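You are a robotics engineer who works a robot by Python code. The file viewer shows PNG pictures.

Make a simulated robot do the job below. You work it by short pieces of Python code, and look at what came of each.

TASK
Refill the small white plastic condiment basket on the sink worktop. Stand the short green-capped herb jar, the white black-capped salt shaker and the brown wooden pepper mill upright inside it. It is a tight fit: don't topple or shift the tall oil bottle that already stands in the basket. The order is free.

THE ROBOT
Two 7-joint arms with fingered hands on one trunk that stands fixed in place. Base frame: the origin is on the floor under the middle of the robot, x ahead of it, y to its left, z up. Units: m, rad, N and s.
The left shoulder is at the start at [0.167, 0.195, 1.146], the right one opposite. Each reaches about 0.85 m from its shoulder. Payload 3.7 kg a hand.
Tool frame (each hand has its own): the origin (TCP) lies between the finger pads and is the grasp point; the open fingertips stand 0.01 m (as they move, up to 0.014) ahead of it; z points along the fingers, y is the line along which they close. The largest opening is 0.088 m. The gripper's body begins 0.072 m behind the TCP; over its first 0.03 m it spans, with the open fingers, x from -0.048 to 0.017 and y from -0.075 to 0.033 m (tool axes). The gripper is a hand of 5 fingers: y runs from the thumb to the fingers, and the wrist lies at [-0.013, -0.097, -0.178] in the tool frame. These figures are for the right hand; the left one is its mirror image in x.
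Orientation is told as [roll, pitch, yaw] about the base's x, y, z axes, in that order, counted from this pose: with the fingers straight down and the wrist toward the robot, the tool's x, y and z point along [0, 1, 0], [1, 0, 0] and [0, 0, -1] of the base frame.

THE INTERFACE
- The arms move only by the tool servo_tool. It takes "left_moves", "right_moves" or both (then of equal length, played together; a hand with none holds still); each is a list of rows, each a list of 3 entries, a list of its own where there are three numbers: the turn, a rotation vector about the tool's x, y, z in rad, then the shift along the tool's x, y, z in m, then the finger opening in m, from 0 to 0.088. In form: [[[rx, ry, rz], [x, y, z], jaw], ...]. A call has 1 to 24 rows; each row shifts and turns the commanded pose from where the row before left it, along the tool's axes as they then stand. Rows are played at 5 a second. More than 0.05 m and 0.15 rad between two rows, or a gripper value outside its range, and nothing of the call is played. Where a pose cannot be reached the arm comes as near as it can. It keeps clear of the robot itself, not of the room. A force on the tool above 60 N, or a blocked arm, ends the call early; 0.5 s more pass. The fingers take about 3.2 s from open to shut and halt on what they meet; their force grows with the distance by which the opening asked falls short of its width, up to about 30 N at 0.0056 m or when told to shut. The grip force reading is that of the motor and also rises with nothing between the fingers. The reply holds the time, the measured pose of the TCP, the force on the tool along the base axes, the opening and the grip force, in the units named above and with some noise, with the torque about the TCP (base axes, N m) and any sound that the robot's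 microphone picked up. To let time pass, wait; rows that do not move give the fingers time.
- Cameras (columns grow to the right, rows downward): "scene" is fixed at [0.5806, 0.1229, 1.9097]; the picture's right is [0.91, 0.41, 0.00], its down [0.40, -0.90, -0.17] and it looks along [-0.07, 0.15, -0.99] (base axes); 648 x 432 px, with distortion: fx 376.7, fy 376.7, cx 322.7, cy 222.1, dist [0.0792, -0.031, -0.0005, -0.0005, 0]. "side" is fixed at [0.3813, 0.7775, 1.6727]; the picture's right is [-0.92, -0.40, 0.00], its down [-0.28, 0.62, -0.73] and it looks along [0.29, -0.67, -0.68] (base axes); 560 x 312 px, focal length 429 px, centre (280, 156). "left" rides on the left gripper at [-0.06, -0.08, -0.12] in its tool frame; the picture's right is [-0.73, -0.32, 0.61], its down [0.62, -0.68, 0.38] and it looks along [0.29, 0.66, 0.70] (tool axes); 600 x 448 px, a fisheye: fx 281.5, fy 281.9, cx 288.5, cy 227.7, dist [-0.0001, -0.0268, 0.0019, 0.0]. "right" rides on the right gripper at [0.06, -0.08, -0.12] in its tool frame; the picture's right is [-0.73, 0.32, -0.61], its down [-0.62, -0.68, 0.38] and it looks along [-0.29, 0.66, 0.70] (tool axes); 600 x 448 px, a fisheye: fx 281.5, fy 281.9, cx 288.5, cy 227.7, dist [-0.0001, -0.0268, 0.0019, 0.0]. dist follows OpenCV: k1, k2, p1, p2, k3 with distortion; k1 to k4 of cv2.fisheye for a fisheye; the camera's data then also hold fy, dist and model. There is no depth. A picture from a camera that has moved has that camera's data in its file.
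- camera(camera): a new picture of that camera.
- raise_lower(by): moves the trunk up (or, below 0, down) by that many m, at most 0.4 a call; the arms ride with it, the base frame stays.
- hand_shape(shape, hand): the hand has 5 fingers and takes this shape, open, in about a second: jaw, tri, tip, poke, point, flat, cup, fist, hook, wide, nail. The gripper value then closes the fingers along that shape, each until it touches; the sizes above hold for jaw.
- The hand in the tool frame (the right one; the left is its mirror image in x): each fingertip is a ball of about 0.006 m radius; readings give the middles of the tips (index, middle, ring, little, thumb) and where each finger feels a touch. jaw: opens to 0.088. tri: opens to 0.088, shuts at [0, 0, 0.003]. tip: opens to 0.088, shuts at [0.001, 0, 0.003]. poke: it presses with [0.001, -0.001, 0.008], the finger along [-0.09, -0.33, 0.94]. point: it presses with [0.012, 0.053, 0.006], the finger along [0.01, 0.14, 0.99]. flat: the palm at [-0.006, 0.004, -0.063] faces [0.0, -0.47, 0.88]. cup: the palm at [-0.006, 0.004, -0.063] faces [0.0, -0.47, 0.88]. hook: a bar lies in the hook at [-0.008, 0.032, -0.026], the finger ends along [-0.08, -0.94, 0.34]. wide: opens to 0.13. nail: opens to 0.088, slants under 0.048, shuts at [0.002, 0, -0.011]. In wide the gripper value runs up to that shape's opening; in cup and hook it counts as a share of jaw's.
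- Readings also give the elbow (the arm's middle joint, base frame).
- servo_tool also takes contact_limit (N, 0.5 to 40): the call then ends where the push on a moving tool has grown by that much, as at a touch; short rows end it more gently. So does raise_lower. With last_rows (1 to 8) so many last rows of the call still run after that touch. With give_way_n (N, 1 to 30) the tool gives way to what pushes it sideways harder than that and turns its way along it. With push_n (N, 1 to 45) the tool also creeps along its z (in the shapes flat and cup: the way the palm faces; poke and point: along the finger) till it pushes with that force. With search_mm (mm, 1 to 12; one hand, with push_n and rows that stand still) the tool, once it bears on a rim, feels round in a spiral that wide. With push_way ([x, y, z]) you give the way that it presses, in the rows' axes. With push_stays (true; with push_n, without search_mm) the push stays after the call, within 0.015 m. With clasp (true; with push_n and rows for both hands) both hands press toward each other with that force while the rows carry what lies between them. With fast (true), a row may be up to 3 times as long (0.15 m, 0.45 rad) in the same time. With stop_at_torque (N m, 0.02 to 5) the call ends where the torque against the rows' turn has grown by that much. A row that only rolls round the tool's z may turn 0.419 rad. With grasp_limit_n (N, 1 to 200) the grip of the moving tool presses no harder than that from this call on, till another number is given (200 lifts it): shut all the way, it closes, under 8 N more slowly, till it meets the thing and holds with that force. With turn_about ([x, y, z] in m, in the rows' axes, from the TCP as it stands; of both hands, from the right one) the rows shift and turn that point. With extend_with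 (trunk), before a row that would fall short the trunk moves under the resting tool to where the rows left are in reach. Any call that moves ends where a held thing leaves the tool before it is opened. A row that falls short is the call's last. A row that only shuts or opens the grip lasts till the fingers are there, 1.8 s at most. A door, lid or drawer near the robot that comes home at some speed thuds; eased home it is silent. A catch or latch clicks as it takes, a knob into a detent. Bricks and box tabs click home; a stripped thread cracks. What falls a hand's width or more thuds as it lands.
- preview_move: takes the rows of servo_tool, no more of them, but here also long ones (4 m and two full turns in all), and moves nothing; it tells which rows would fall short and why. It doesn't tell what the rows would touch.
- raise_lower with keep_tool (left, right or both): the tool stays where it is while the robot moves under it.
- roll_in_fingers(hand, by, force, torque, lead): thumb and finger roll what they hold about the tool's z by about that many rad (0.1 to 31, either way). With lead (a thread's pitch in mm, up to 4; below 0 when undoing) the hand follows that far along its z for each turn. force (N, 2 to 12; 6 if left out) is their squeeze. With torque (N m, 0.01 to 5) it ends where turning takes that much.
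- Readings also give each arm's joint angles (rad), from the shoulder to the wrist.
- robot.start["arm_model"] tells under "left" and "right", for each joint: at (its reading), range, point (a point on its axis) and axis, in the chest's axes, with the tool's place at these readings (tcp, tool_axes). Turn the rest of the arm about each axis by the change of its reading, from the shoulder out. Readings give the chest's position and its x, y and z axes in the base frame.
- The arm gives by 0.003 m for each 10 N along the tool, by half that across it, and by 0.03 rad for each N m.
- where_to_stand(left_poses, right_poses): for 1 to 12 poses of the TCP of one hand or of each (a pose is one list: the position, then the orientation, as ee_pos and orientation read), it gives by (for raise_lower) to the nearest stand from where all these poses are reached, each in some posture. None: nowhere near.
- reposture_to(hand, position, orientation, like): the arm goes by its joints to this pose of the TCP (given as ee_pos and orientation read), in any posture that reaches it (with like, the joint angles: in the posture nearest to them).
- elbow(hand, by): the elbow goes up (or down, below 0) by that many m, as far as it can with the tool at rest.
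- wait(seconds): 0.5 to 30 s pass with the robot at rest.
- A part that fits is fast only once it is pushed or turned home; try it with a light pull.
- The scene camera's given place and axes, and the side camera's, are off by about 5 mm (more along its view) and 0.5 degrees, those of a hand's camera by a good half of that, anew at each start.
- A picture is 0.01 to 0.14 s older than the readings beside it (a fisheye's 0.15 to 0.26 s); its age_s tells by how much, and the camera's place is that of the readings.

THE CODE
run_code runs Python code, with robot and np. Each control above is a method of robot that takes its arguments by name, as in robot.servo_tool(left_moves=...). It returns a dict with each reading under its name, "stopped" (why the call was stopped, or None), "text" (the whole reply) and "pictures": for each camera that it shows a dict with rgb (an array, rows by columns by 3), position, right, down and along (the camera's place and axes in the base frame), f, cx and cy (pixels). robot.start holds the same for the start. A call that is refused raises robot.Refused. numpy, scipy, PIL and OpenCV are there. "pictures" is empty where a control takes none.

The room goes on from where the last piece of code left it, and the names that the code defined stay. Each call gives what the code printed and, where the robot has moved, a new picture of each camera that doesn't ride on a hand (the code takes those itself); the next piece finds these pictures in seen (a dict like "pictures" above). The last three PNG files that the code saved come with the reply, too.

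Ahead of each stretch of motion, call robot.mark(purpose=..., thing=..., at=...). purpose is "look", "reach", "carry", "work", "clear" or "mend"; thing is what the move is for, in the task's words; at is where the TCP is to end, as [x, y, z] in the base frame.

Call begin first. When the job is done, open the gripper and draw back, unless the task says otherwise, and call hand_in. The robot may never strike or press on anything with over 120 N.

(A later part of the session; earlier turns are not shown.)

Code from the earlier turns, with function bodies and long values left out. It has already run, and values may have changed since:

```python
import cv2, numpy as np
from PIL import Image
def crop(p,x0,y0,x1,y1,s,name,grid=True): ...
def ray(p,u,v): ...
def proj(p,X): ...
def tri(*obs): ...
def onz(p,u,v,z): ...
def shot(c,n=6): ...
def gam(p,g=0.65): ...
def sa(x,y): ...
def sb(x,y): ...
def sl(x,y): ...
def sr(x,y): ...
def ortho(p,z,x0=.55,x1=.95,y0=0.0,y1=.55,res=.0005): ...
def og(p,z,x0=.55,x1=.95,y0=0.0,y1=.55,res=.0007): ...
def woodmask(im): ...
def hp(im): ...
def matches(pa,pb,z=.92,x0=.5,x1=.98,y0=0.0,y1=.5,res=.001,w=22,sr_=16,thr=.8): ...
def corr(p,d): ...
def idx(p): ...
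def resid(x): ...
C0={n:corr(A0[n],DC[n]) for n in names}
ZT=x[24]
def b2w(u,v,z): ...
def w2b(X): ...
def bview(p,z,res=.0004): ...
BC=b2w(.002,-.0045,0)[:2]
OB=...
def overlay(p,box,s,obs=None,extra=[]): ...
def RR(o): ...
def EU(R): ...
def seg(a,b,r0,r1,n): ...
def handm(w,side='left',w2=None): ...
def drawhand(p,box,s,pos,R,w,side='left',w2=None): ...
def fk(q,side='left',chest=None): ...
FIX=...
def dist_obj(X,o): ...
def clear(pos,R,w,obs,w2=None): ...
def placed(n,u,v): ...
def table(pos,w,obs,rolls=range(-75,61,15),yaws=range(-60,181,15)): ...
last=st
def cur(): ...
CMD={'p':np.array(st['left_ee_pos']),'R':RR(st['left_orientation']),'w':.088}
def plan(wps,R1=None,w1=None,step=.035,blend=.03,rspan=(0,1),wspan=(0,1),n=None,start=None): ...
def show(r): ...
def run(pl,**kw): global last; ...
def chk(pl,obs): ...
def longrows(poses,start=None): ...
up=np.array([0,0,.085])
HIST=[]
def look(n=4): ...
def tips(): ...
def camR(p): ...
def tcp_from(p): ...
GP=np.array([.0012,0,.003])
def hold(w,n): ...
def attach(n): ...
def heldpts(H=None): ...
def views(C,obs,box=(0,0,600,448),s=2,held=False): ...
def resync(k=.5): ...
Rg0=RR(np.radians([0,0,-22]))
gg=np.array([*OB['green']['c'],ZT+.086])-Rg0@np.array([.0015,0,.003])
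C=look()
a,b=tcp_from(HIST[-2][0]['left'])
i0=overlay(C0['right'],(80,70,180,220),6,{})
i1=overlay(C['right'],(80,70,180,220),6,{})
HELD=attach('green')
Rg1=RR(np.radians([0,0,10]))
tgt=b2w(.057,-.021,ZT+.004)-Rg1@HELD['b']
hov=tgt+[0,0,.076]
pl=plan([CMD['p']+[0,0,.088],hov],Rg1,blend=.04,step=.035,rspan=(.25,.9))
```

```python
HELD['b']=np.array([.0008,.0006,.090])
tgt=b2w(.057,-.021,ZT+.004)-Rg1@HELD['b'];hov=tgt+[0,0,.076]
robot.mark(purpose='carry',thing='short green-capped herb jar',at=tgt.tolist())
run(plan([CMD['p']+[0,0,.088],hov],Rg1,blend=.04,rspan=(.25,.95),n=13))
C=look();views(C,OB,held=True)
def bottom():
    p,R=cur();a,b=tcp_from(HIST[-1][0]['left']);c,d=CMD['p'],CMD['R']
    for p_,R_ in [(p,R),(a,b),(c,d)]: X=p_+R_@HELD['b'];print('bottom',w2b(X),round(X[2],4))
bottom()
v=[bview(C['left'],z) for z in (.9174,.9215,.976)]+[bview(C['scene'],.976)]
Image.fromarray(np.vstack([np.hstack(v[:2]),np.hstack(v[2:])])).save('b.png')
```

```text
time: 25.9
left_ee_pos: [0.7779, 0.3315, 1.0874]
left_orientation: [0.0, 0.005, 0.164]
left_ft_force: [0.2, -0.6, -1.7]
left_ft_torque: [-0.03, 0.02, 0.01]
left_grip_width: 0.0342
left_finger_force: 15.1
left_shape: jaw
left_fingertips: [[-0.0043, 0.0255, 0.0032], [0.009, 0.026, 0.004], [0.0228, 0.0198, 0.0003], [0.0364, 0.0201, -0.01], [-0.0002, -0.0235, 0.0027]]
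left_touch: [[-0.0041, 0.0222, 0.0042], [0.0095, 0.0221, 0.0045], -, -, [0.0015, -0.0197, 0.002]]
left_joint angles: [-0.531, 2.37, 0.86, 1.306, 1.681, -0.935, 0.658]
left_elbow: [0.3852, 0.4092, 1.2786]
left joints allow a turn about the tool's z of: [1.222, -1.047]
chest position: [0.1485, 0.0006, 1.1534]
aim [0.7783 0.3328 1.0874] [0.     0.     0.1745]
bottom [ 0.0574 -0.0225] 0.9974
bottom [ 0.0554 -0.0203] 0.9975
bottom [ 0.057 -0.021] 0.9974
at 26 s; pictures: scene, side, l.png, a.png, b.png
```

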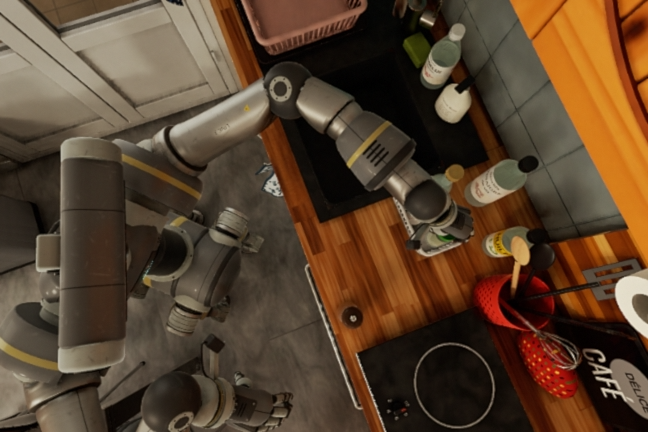

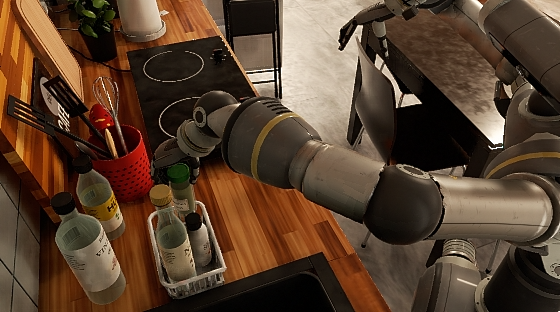

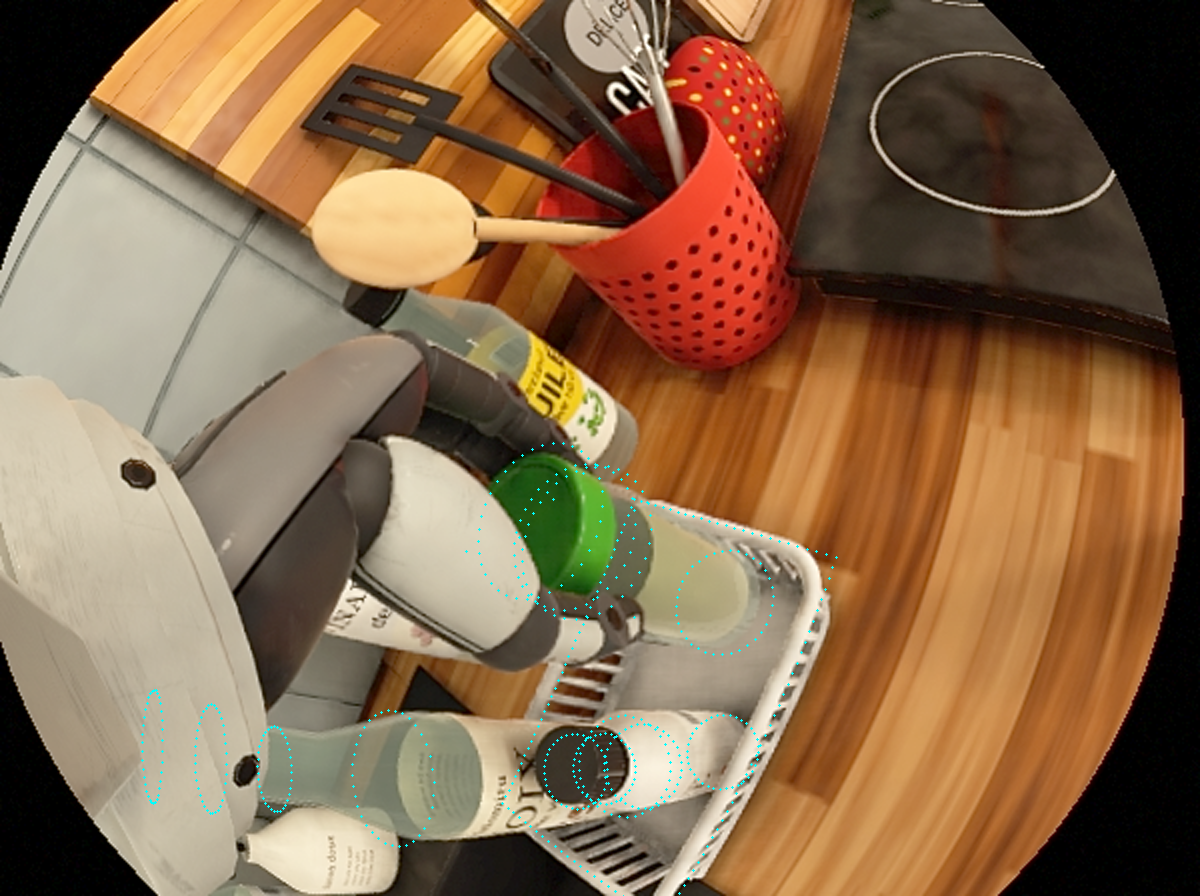

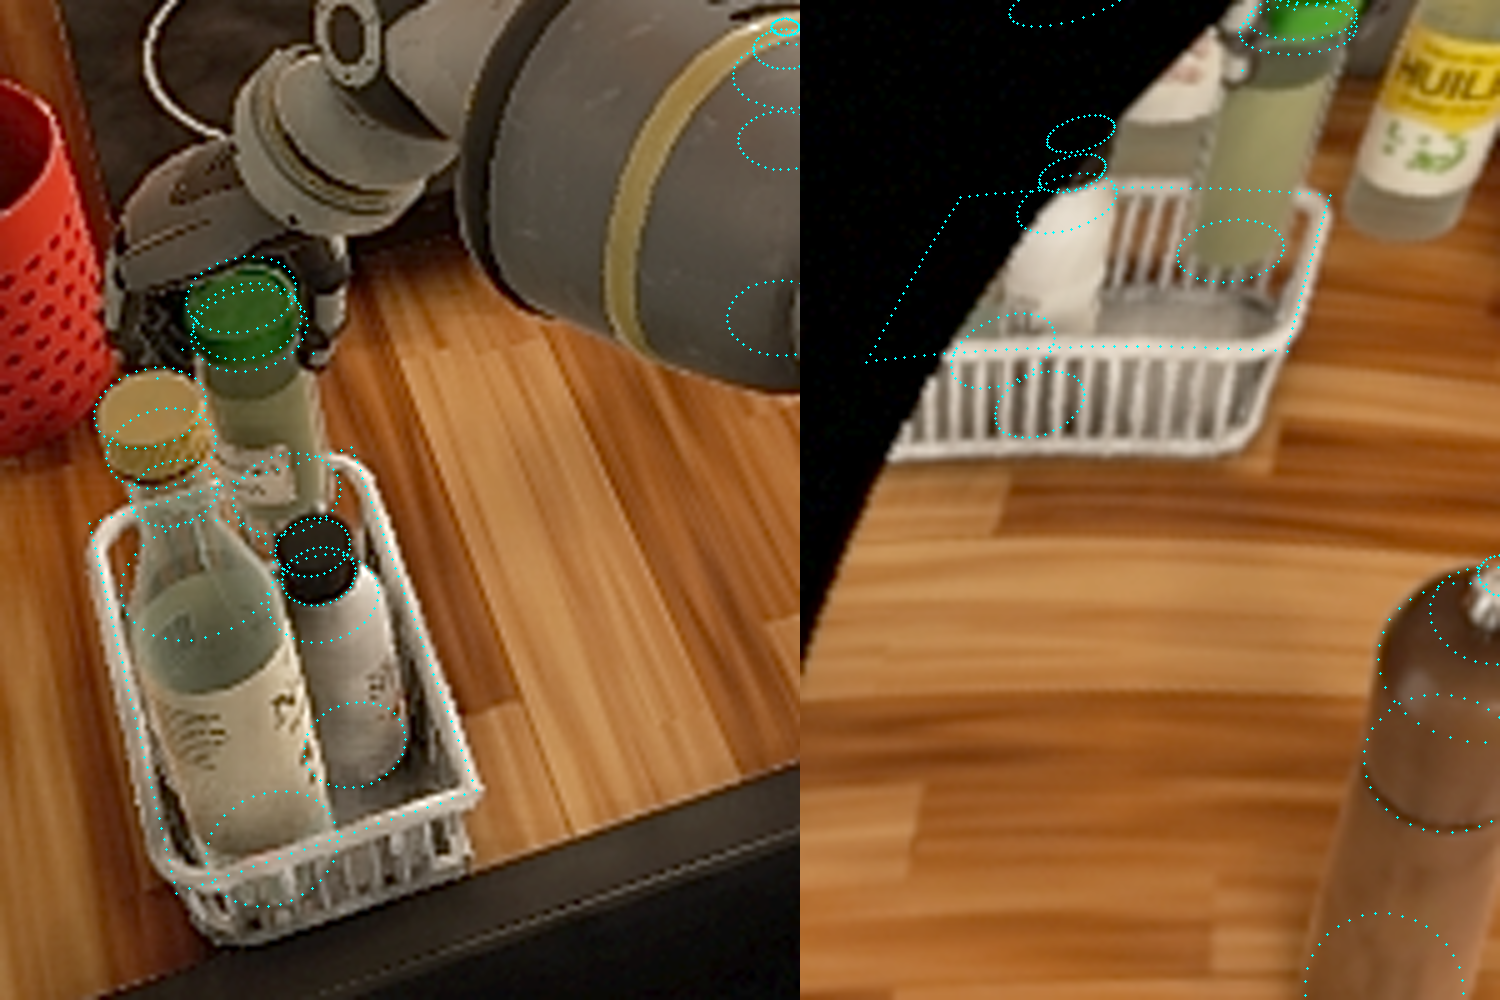

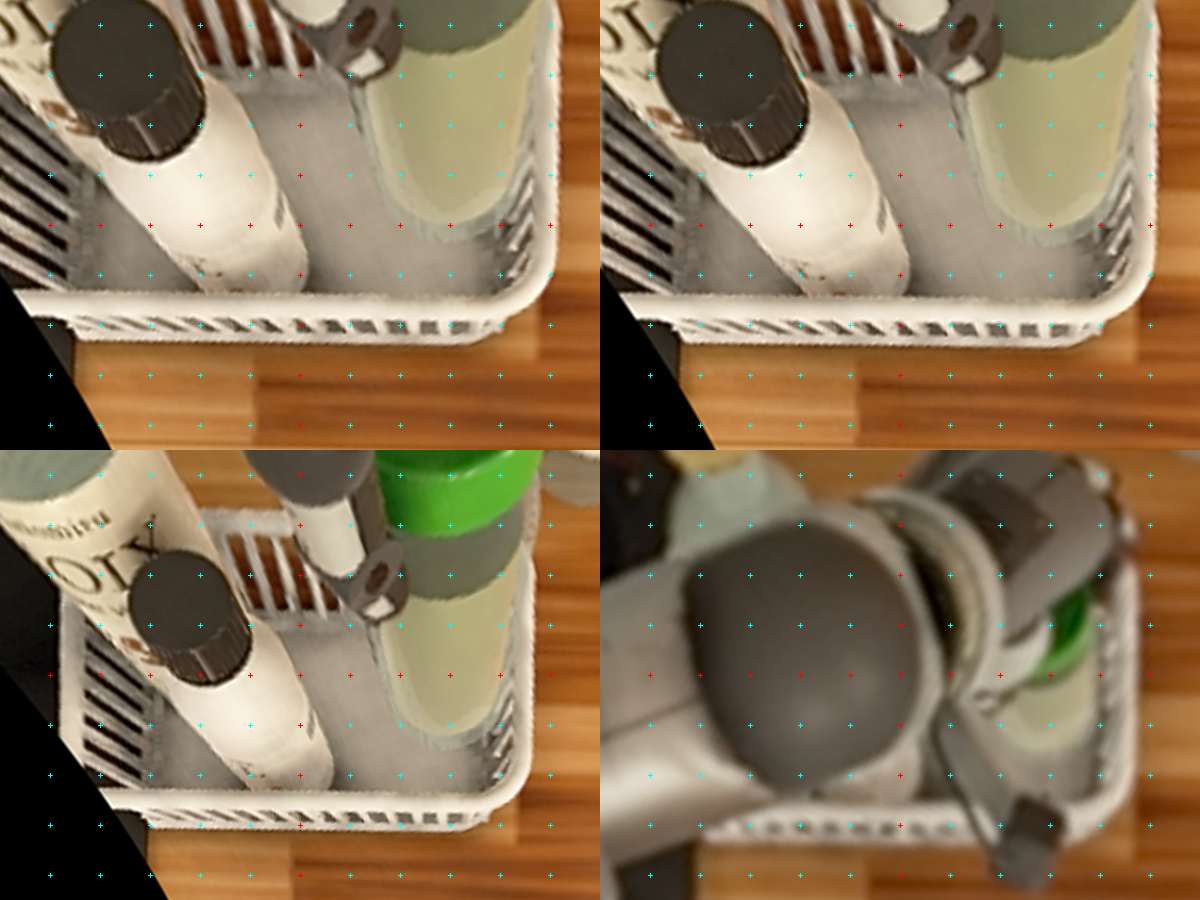

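```python
tgt=tgt+np.r_[b2w(.0007,0,0)[:2]-BC,.0005]
robot.mark(purpose='carry',thing='short green-capped herb jar',at=tgt.tolist())
pl=plan([tgt+[0,0,.011]],step=.016);chk(pl,{k:v for k,v in {**OB,**FIX}.items() if k!='green'})
run(pl)
if not last['stopped']:
    run(plan([tgt+[0,0,-.003]],n=7),contact_limit=3.5)
C=look();views(C,OB,held=True);bottom()
```

```text
min clearance (np.float64(0.0359170070996403), 'rim', 6) rows 7
time: 27.7
left_ee_pos: [0.7792, 0.3307, 1.0225]
left_orientation: [0.0, 0.005, 0.164]
left_ft_force: [0.0, 0.0, -2.0]
left_ft_torque: [0.02, 0.02, 0.01]
left_grip_width: 0.0342
left_finger_force: 15.1
left_shape: jaw
left_fingertips: [[-0.0043, 0.0255, 0.0032], [0.009, 0.026, 0.004], [0.0228, 0.0198, 0.0003], [0.0364, 0.0201, -0.01], [-0.0002, -0.0235, 0.0027]]
left_touch: [[-0.0037, 0.022, 0.0039], [0.0093, 0.0216, 0.0036], -, -, [0.0011, -0.02, 0.0025]]
left_joint angles: [-0.609, 2.36, 0.808, 1.365, 1.59, -0.813, 0.763]
left_elbow: [0.3893, 0.416, 1.2618]
left joints allow a turn about the tool's z of: [1.396, -1.047]
chest position: [0.1485, 0.0006, 1.1534]
aim [0.7788 0.3323 1.0229] [0.     0.     0.1745]
STOPPED stopped in row 7 (left hand): the force on the tool changed by as much as was asked; the commanded pose now lies on the row's line, as far along as the tool got
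time: 29.8
left_ee_pos: [0.7789, 0.3326, 1.0126]
left_orientation: [0.001, 0.005, 0.163]
left_ft_force: [0.7, -0.1, -1.4]
left_ft_torque: [0.01, -0.01, 0.01]
left_grip_width: 0.0351
left_finger_force: 14.8
left_shape: jaw
left_fingertips: [[-0.0043, 0.0254, 0.003], [0.009, 0.0251, 0.0028], [0.0228, 0.0198, 0.0003], [0.0364, 0.0201, -0.01], [-0.0012, -0.0243, 0.0023]]
left_touch: [[-0.0032, 0.0227, 0.0031], [0.0076, 0.0216, 0.0034], -, -, [0.0004, -0.0199, 0.002]]
left_joint angles: [-0.625, 2.358, 0.799, 1.37, 1.576, -0.792, 0.777]
left_elbow: [0.3939, 0.4137, 1.2574]
left joints allow a turn about the tool's z of: [1.396, -1.047]
chest position: [0.1484, 0.0005, 1.1534]
stopped in row 7 (left hand): the force on the tool changed by as much as was asked; the commanded pose now lies on the row's line, as far along as the tool got
aim [0.7788 0.3323 1.0089] [0.     0.     0.1745]
bottom [ 0.0572 -0.021 ] 0.9226
bottom [ 0.0576 -0.0212] 0.9211
bottom [ 0.0572 -0.021 ] 0.9226
at 30 s; pictures: scene, side, l.png, a.png
```

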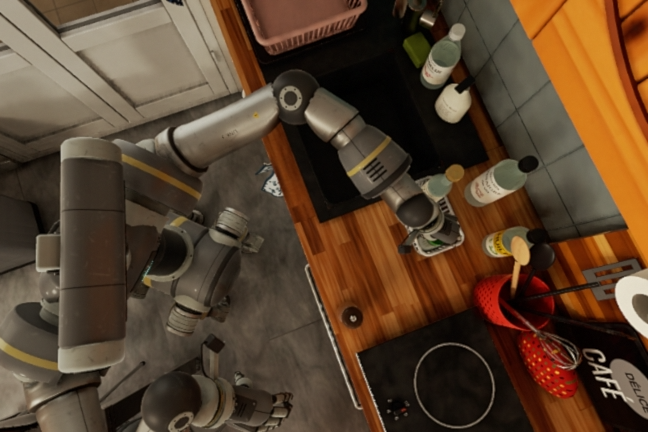

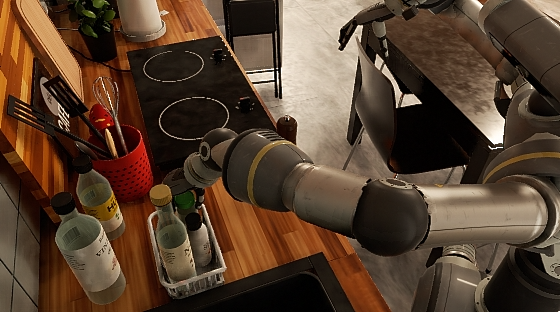

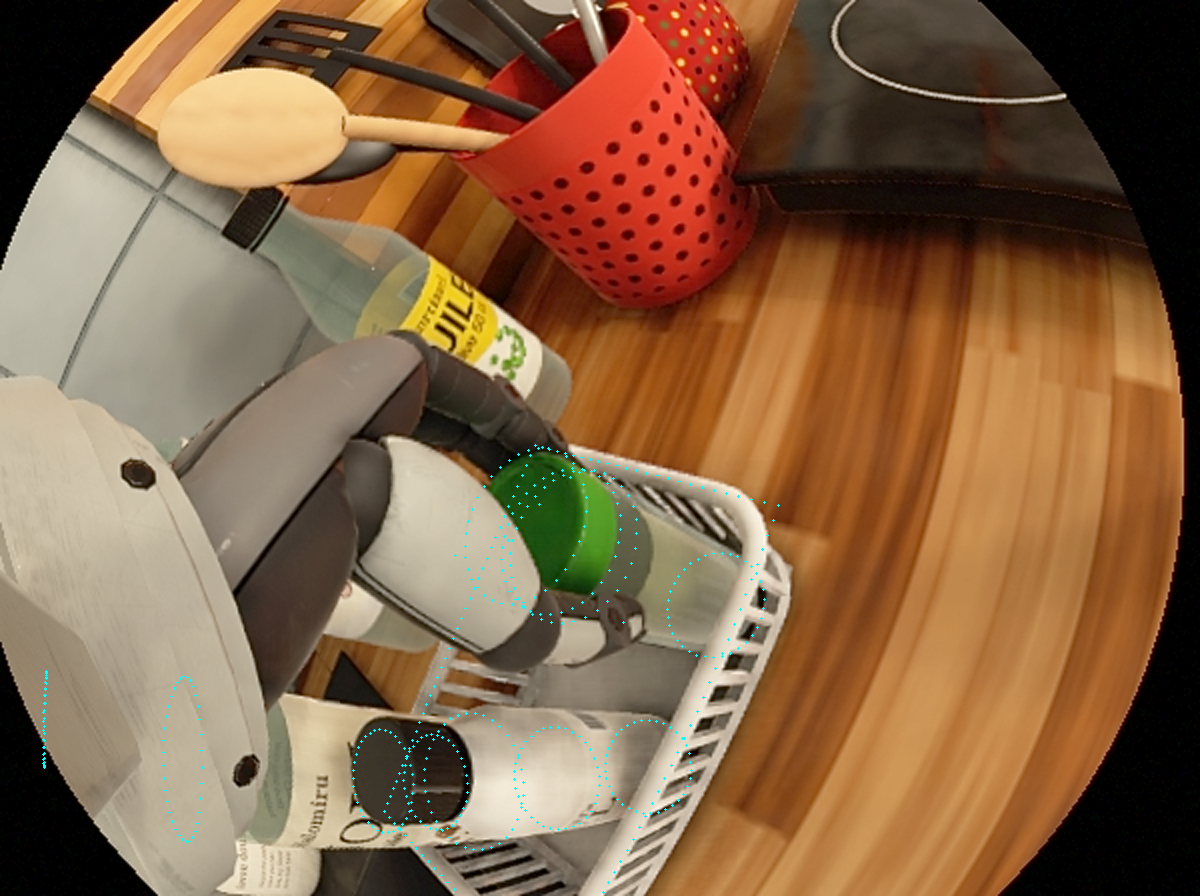

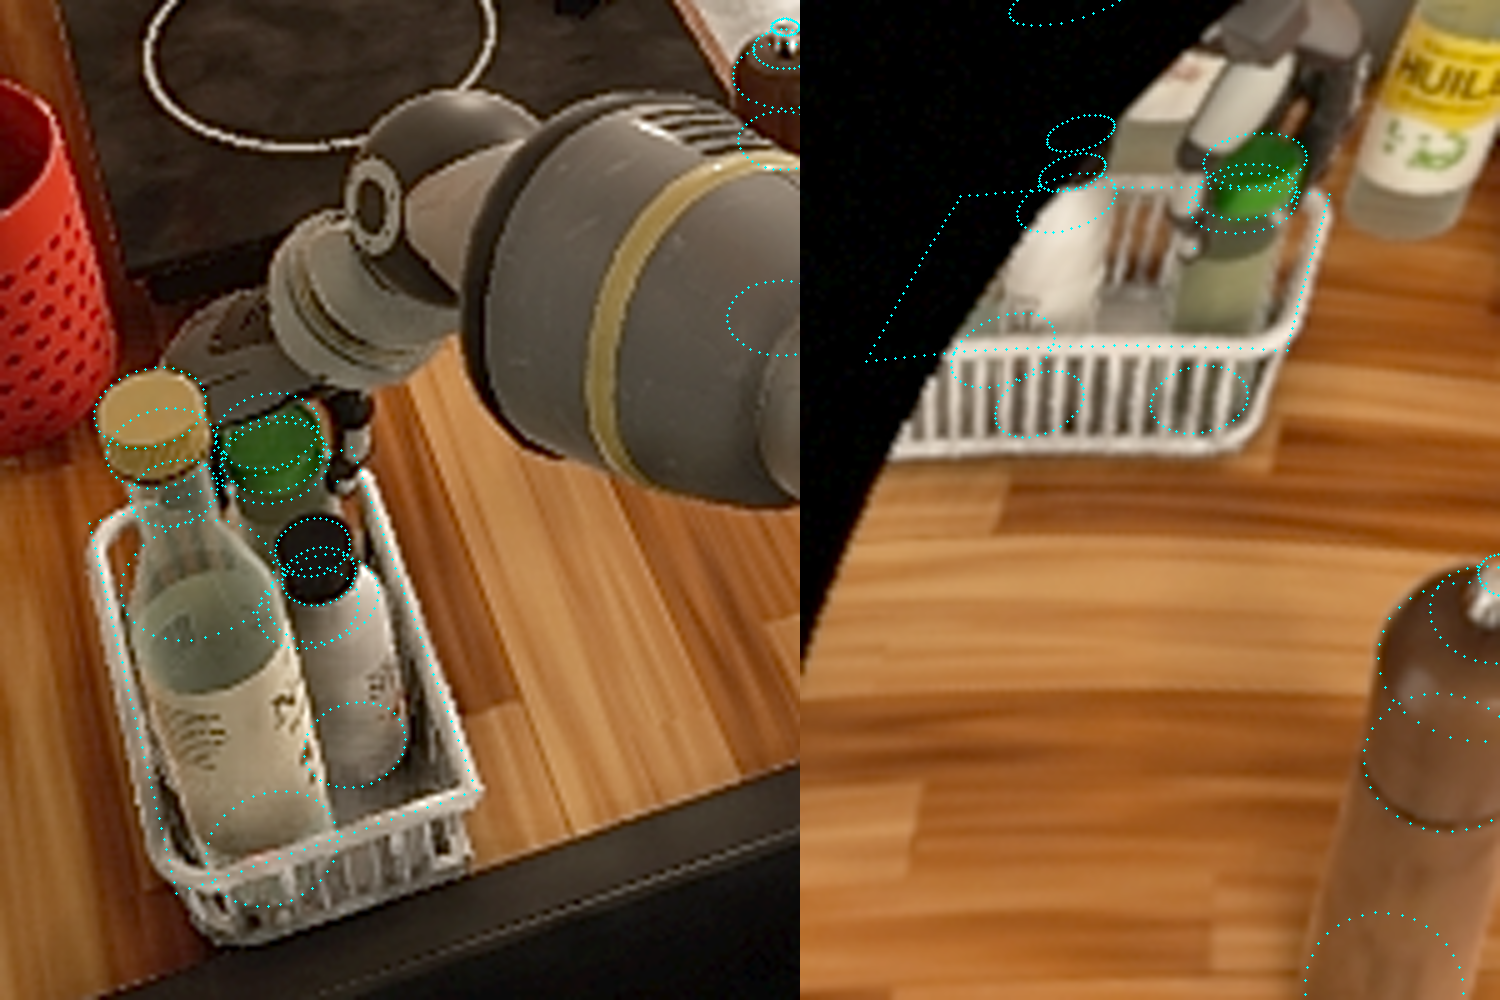

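```python
OB['green']['c']=b2w(.0572,-.021,0)[:2];OB['green']['z']=ZT+.004
OB['mill']['c']=np.array([.6651,.0854])
OB['mill']['prof']=[(0,.026),(.115,.0205),(.150,.0235),(.166,.014),(.178,.006)]
for ro,y0,y1 in [(20,-35,30),(18,-35,35),(15,-35,35),(18,-40,35),(18,-35,40)]:
    Rm0=RR(np.radians([ro,0,y0]));Rm1=RR(np.radians([ro,0,y1]))
    gm=np.array([*OB['mill']['c'],ZT+.143])-Rm0@GP;tm=b2w(.02,.0165,ZT+.147)-Rm1@GP
    print(ro,y0,y1,[clear(tm+[0,0,dz],Rm1,.06,{k:v for k,v in {**OB,**FIX}.items() if k!='mill'}) for dz in (0,.04,.08)],robot.preview_move(left_moves=longrows([(CMD['p']+[0,0,.06],CMD['R']),(gm+[0,0,.06],Rm0),(gm,Rm0),(gm+up,Rm0),(tm+[0,0,.14],Rm1),(tm,Rm1),(tm+up,Rm1)]))['text'].split('\n')[0])
```

```text
20 -35 30 [(np.float64(0.015197603028356267), 'salt'), (np.float64(0.04144959875746747), 'oil'), (np.float64(0.0414512160624668), 'oil')] every row is in reach
18 -35 35 [(np.float64(0.017358705702515402), 'salt'), (np.float64(0.03753497517031775), 'oil'), (np.float64(0.03699853156404514), 'oil')] left hand would fall short: row 5 (row 5: joint 2 at its end (1 is at the shoulder); short by 0.01 m and 0.035 rad; another posture of the arm reaches the last pose; with extend_with the robot looks for a place from which the rows are in reach)
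15 -35 35 [(np.float64(0.017411739566846135), 'salt'), (np.float64(0.03399317469711209), 'oil'), (np.float64(0.03613004729164137), 'oil')] every row is in reach
18 -40 35 [(np.float64(0.017358705702515402), 'salt'), (np.float64(0.03753497517031775), 'oil'), (np.float64(0.03699853156404514), 'oil')] left hand would fall short: row 5 (row 5: joint 2 at its end (1 is at the shoulder); short by 0.009 m and 0.035 rad; another posture of the arm reaches the last pose; with extend_with the robot looks for a place from which the rows are in reach)
18 -35 40 [(np.float64(0.019727473747752203), 'salt'), (np.float64(0.03424373628366704), 'oil'), (np.float64(0.0330660051424893), 'oil')] left hand would fall short: row 5 (row 5: joint 2 at its end (1 is at the shoulder); short by 0.027 m and 0.105 rad; another posture of the arm reaches the last pose; with extend_with the robot looks for a place from which the rows are in reach)
at 30 s; pictures: scene, side
```

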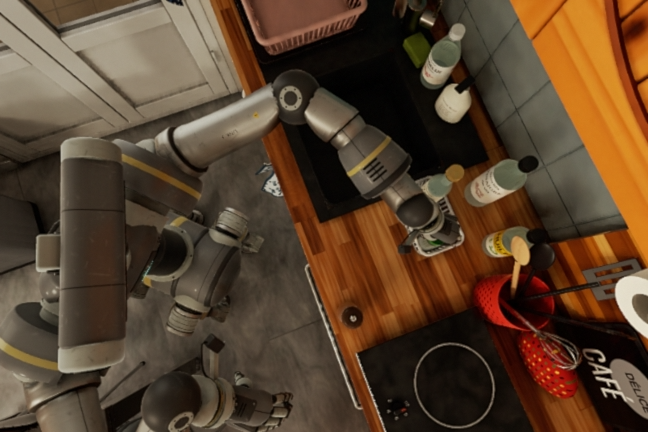

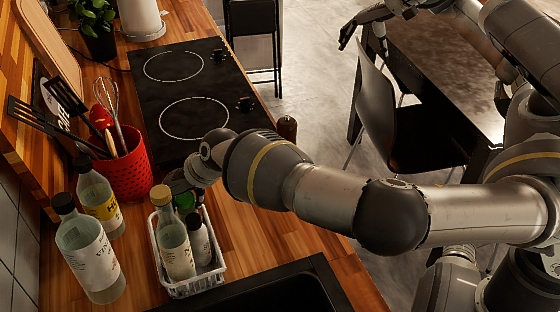

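```python
Rm0=RR(np.radians([16,0,-35]));Rm1=RR(np.radians([16,0,25]))
GP=np.array([.0015,0,.003])
gm=np.array([*OB['mill']['c'],ZT+.144])-Rm0@GP
robot.mark(purpose='clear',thing='short green-capped herb jar',at=(CMD['p']+[0,0,.06]).tolist())
pl=plan([CMD['p']+[0,0,-.0006]],n=1,w1=.058);h=hold(.058,1)
run((pl[0]+h[0],pl[1]+pl[1]))
pl=plan([CMD['p']+[0,-.002,.075],gm+[.005,.02,.085],gm+[0,0,.055]],Rm0,.066,blend=.04,rspan=(.2,.9),wspan=(.3,.8),n=17)
cl=min(clear(p,R,w,{k:v for k,v in {**OB,**FIX}.items() if k!='green'}) for p,R,w in pl[1]);cg=min(clear(p,R,w,{'g':OB['green']}) for p,R,w in pl[1])
pv=robot.preview_move(left_moves=pl[0])['text'];print(cl,cg,pv)
if cl[0]>.012 and cg[0]>.005 and pv.startswith('every') and last['left_grip_width']>.054:
    robot.mark(purpose='reach',thing='brown wooden pepper mill',at=gm.tolist())
    run(pl)
C=look();views(C,OB)
```

```text
time: 31.3
left_ee_pos: [0.778, 0.3319, 1.012]
left_orientation: [0.0, 0.003, 0.163]
left_ft_force: [0.1, 1.2, 0.1]
left_ft_torque: [-0.03, -0.04, 0.01]
left_grip_width: 0.0579
left_finger_force: 0.0
left_shape: jaw
left_fingertips: [[-0.0054, 0.0349, 0.0032], [0.0085, 0.0352, 0.0034], [0.0238, 0.0352, 0.0001], [0.0346, 0.0348, -0.0095], [-0.0007, -0.0355, 0.002]]
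left_joint angles: [-0.627, 2.358, 0.798, 1.37, 1.573, -0.789, 0.78]
left_elbow: [0.3916, 0.4144, 1.2562]
left joints allow a turn about the tool's z of: [1.396, -1.047]
chest position: [0.1483, 0.0005, 1.1534]
aim [0.7789 0.3326 1.012 ] [0.001 0.005 0.163]
(np.float64(0.02631104820101716), 'rim') (np.float64(0.007677197829204497), 'g') every row is in reach
left fingertips at the last pose, as now bent (base frame): [[0.692, 0.06, 1.113], [0.699, 0.071, 1.117], [0.707, 0.081, 1.124], [0.711, 0.089, 1.136], [0.636, 0.104, 1.115]]
time: 35.3
left_ee_pos: [0.6657, 0.0832, 1.1169]
left_orientation: [0.278, -0.007, -0.603]
left_ft_force: [-0.1, 1.1, -1.1]
left_ft_torque: [0.0, -0.01, 0.01]
left_grip_width: 0.066
left_finger_force: 0.1
left_shape: jaw
left_fingertips: [[-0.0045, 0.0384, 0.0044], [0.0086, 0.0395, 0.0031], [0.0229, 0.0394, 0.0006], [0.0364, 0.0393, -0.0122], [-0.0004, -0.0395, 0.0033]]
left_joint angles: [-0.513, 2.513, 1.178, 1.854, 1.484, -1.03, 0.595]
left_elbow: [0.3998, 0.3672, 1.312]
left joints allow a turn about the tool's z of: [0.873, -0.524]
chest position: [0.148, 0.0002, 1.155]
aim [0.6638 0.0835 1.1189] [ 0.2793  0.     -0.6109]
at 35 s; pictures: scene, side, l.png, a.png
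```

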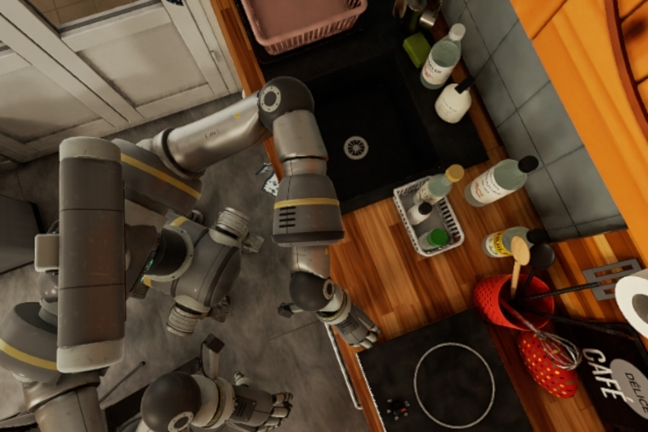

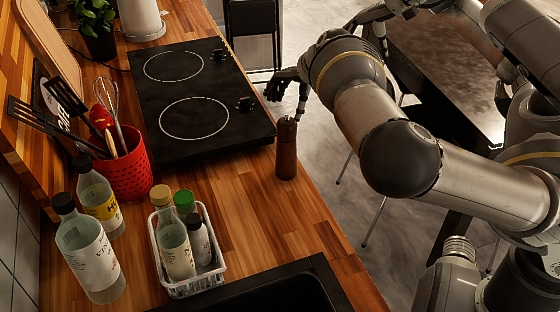

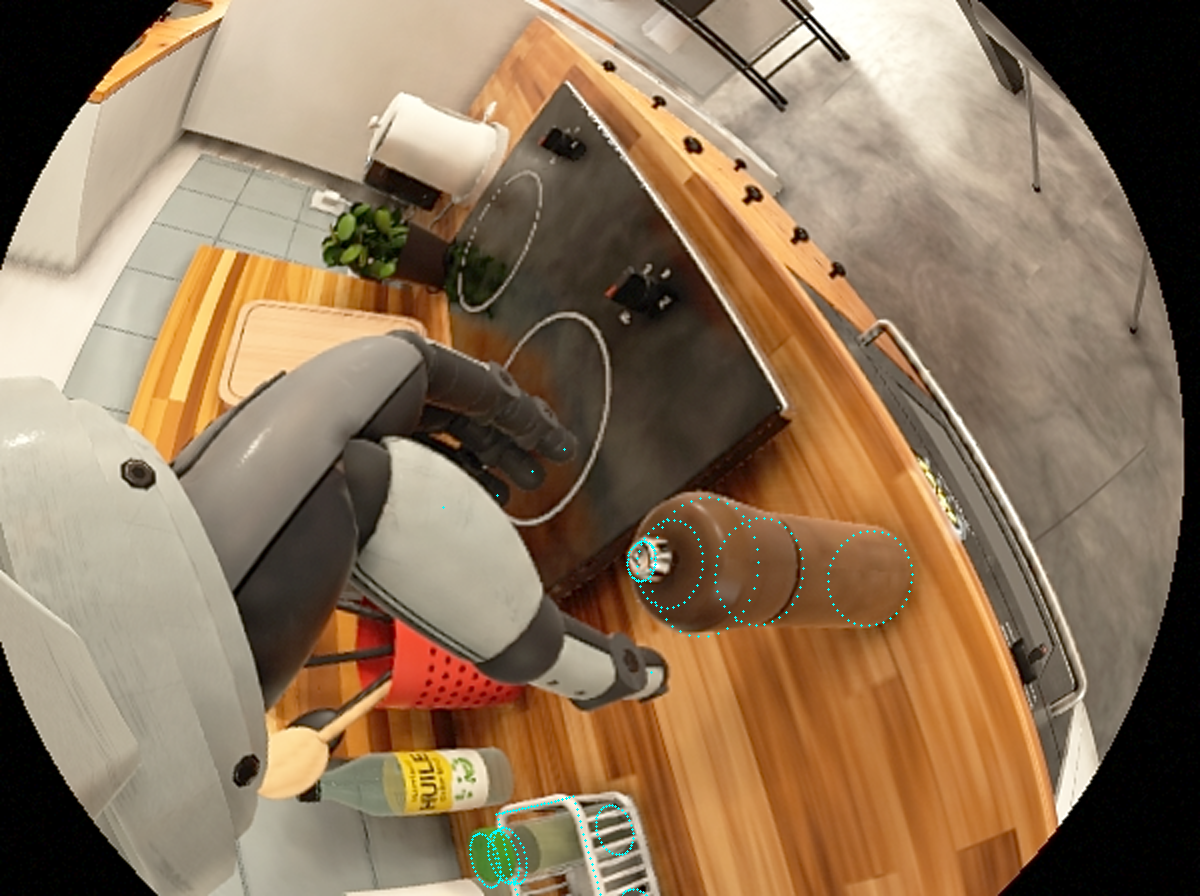

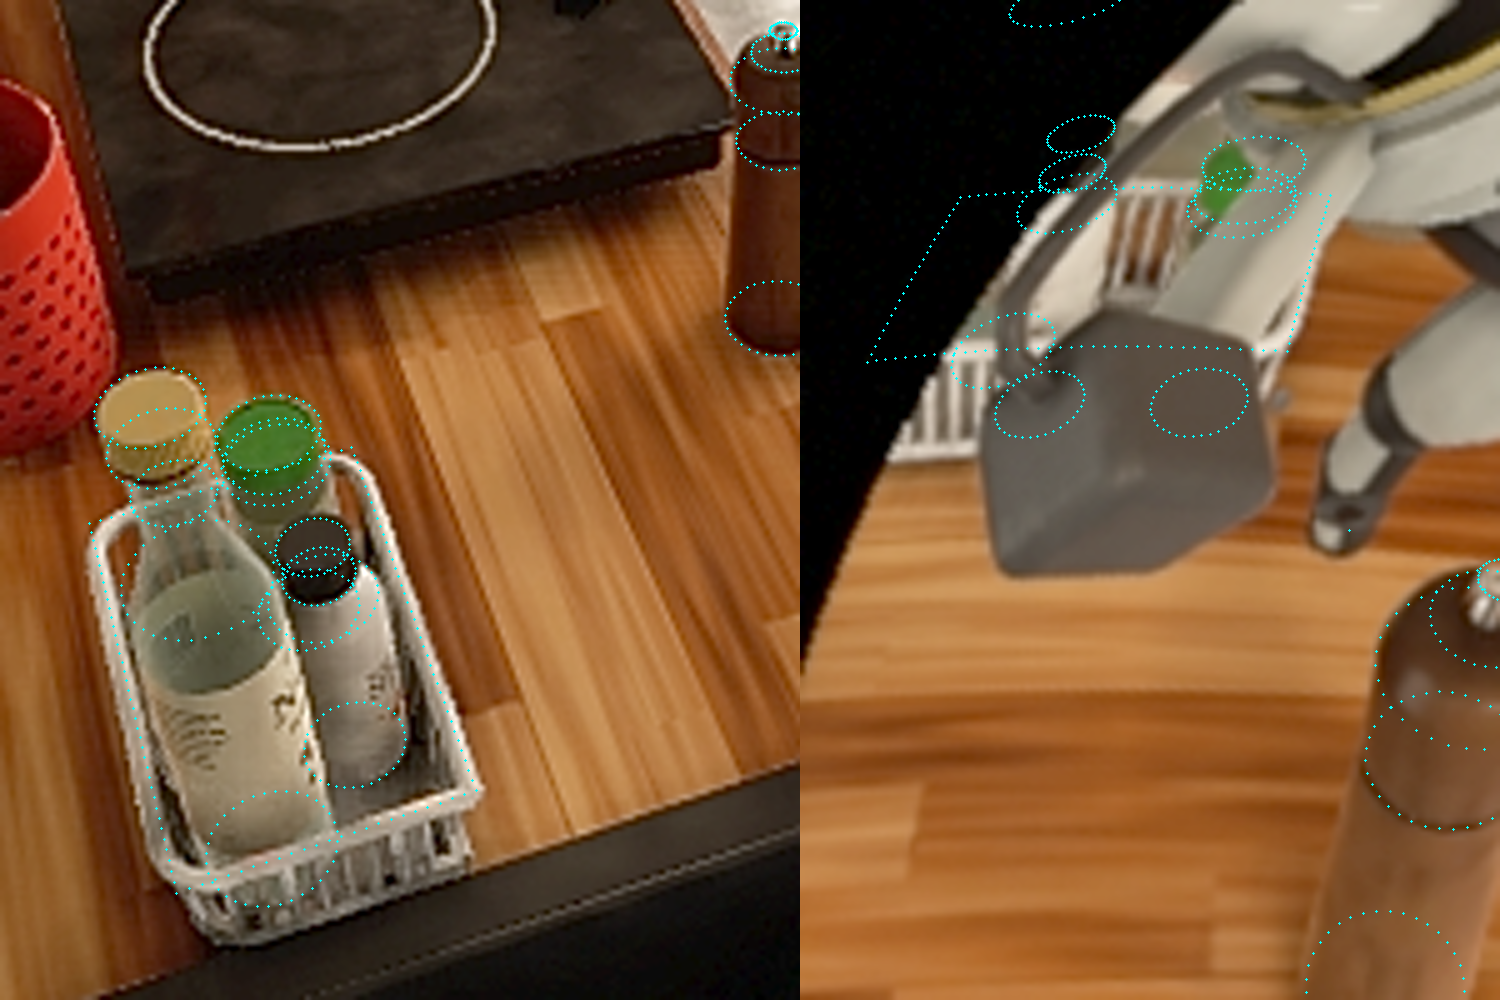

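```python
CB=C
a,b=tcp_from(HIST[-1][0]['left']);print(a,EU(b))
resync(.7)
robot.mark(purpose='reach',thing='brown wooden pepper mill',at=gm.tolist())
run(plan([gm],w1=.062,n=6))
if np.linalg.norm(cur()[0]-gm)<.004 and not last['stopped']:
    run(hold(.036,2),grasp_limit_n=18)
C=look();views(C,OB)
v=[bview(CB['scene'],z) for z in (ZT+.0045+.114,ZT+.0045+.127)]+[bview(CB['side'],z) for z in (ZT+.0045+.114,ZT+.0045+.127)]
Image.fromarray(np.vstack([np.hstack(v[:2]),np.hstack(v[2:])])).save('b.png')
```

```text
[0.6652 0.0837 1.1173] [ 0.279  -0.0034 -0.6053]
time: 36.8
left_ee_pos: [0.6646, 0.0838, 1.0642]
left_orientation: [0.278, -0.007, -0.603]
left_ft_force: [-1.0, 0.6, 0.0]
left_ft_torque: [-0.01, -0.03, 0.0]
left_grip_width: 0.0626
left_finger_force: 0.0
left_shape: jaw
left_fingertips: [[-0.005, 0.0369, 0.0032], [0.0085, 0.0376, 0.0033], [0.0233, 0.0381, 0.0001], [0.0359, 0.039, -0.0121], [-0.0003, -0.0375, 0.003]]
left_joint angles: [-0.574, 2.51, 1.108, 1.92, 1.346, -0.958, 0.709]
left_elbow: [0.4094, 0.3714, 1.2942]
left joints allow a turn about the tool's z of: [1.047, -0.524]
chest position: [0.148, 0.0003, 1.1549]
aim [0.6638 0.0835 1.0639] [ 0.2793  0.     -0.6109]
time: 38.3
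left_ee_pos: [0.6645, 0.0837, 1.0641]
left_orientation: [0.278, -0.007, -0.603]
left_ft_force: [0.0, 0.2, 0.6]
left_mean force: [-0.09, 0.02, -0.21]
left_ft_torque: [0.01, 0.04, 0.0]
left_grip_width: 0.0379
left_finger_force: 15.5
left_shape: jaw
left_fingertips: [[-0.0051, 0.0287, 0.0022], [0.0095, 0.0267, 0.0025], [0.0233, 0.0217, -0.0004], [0.0354, 0.0223, -0.0098], [-0.0012, -0.0249, 0.0026]]
left_touch: [[-0.0043, 0.0258, 0.0019], [0.0084, 0.0235, 0.0025], [0.0201, 0.0184, -0.0011], -, [0.0, -0.0204, 0.0017]]
left_joint angles: [-0.574, 2.51, 1.108, 1.92, 1.346, -0.958, 0.709]
left_elbow: [0.4094, 0.3714, 1.2942]
left joints allow a turn about the tool's z of: [1.047, -0.524]
chest position: [0.148, 0.0002, 1.1549]
aim [0.6638 0.0835 1.0639] [ 0.2793  0.     -0.6109]
at 38 s; pictures: scene, side, l.png, a.png, b.png
```

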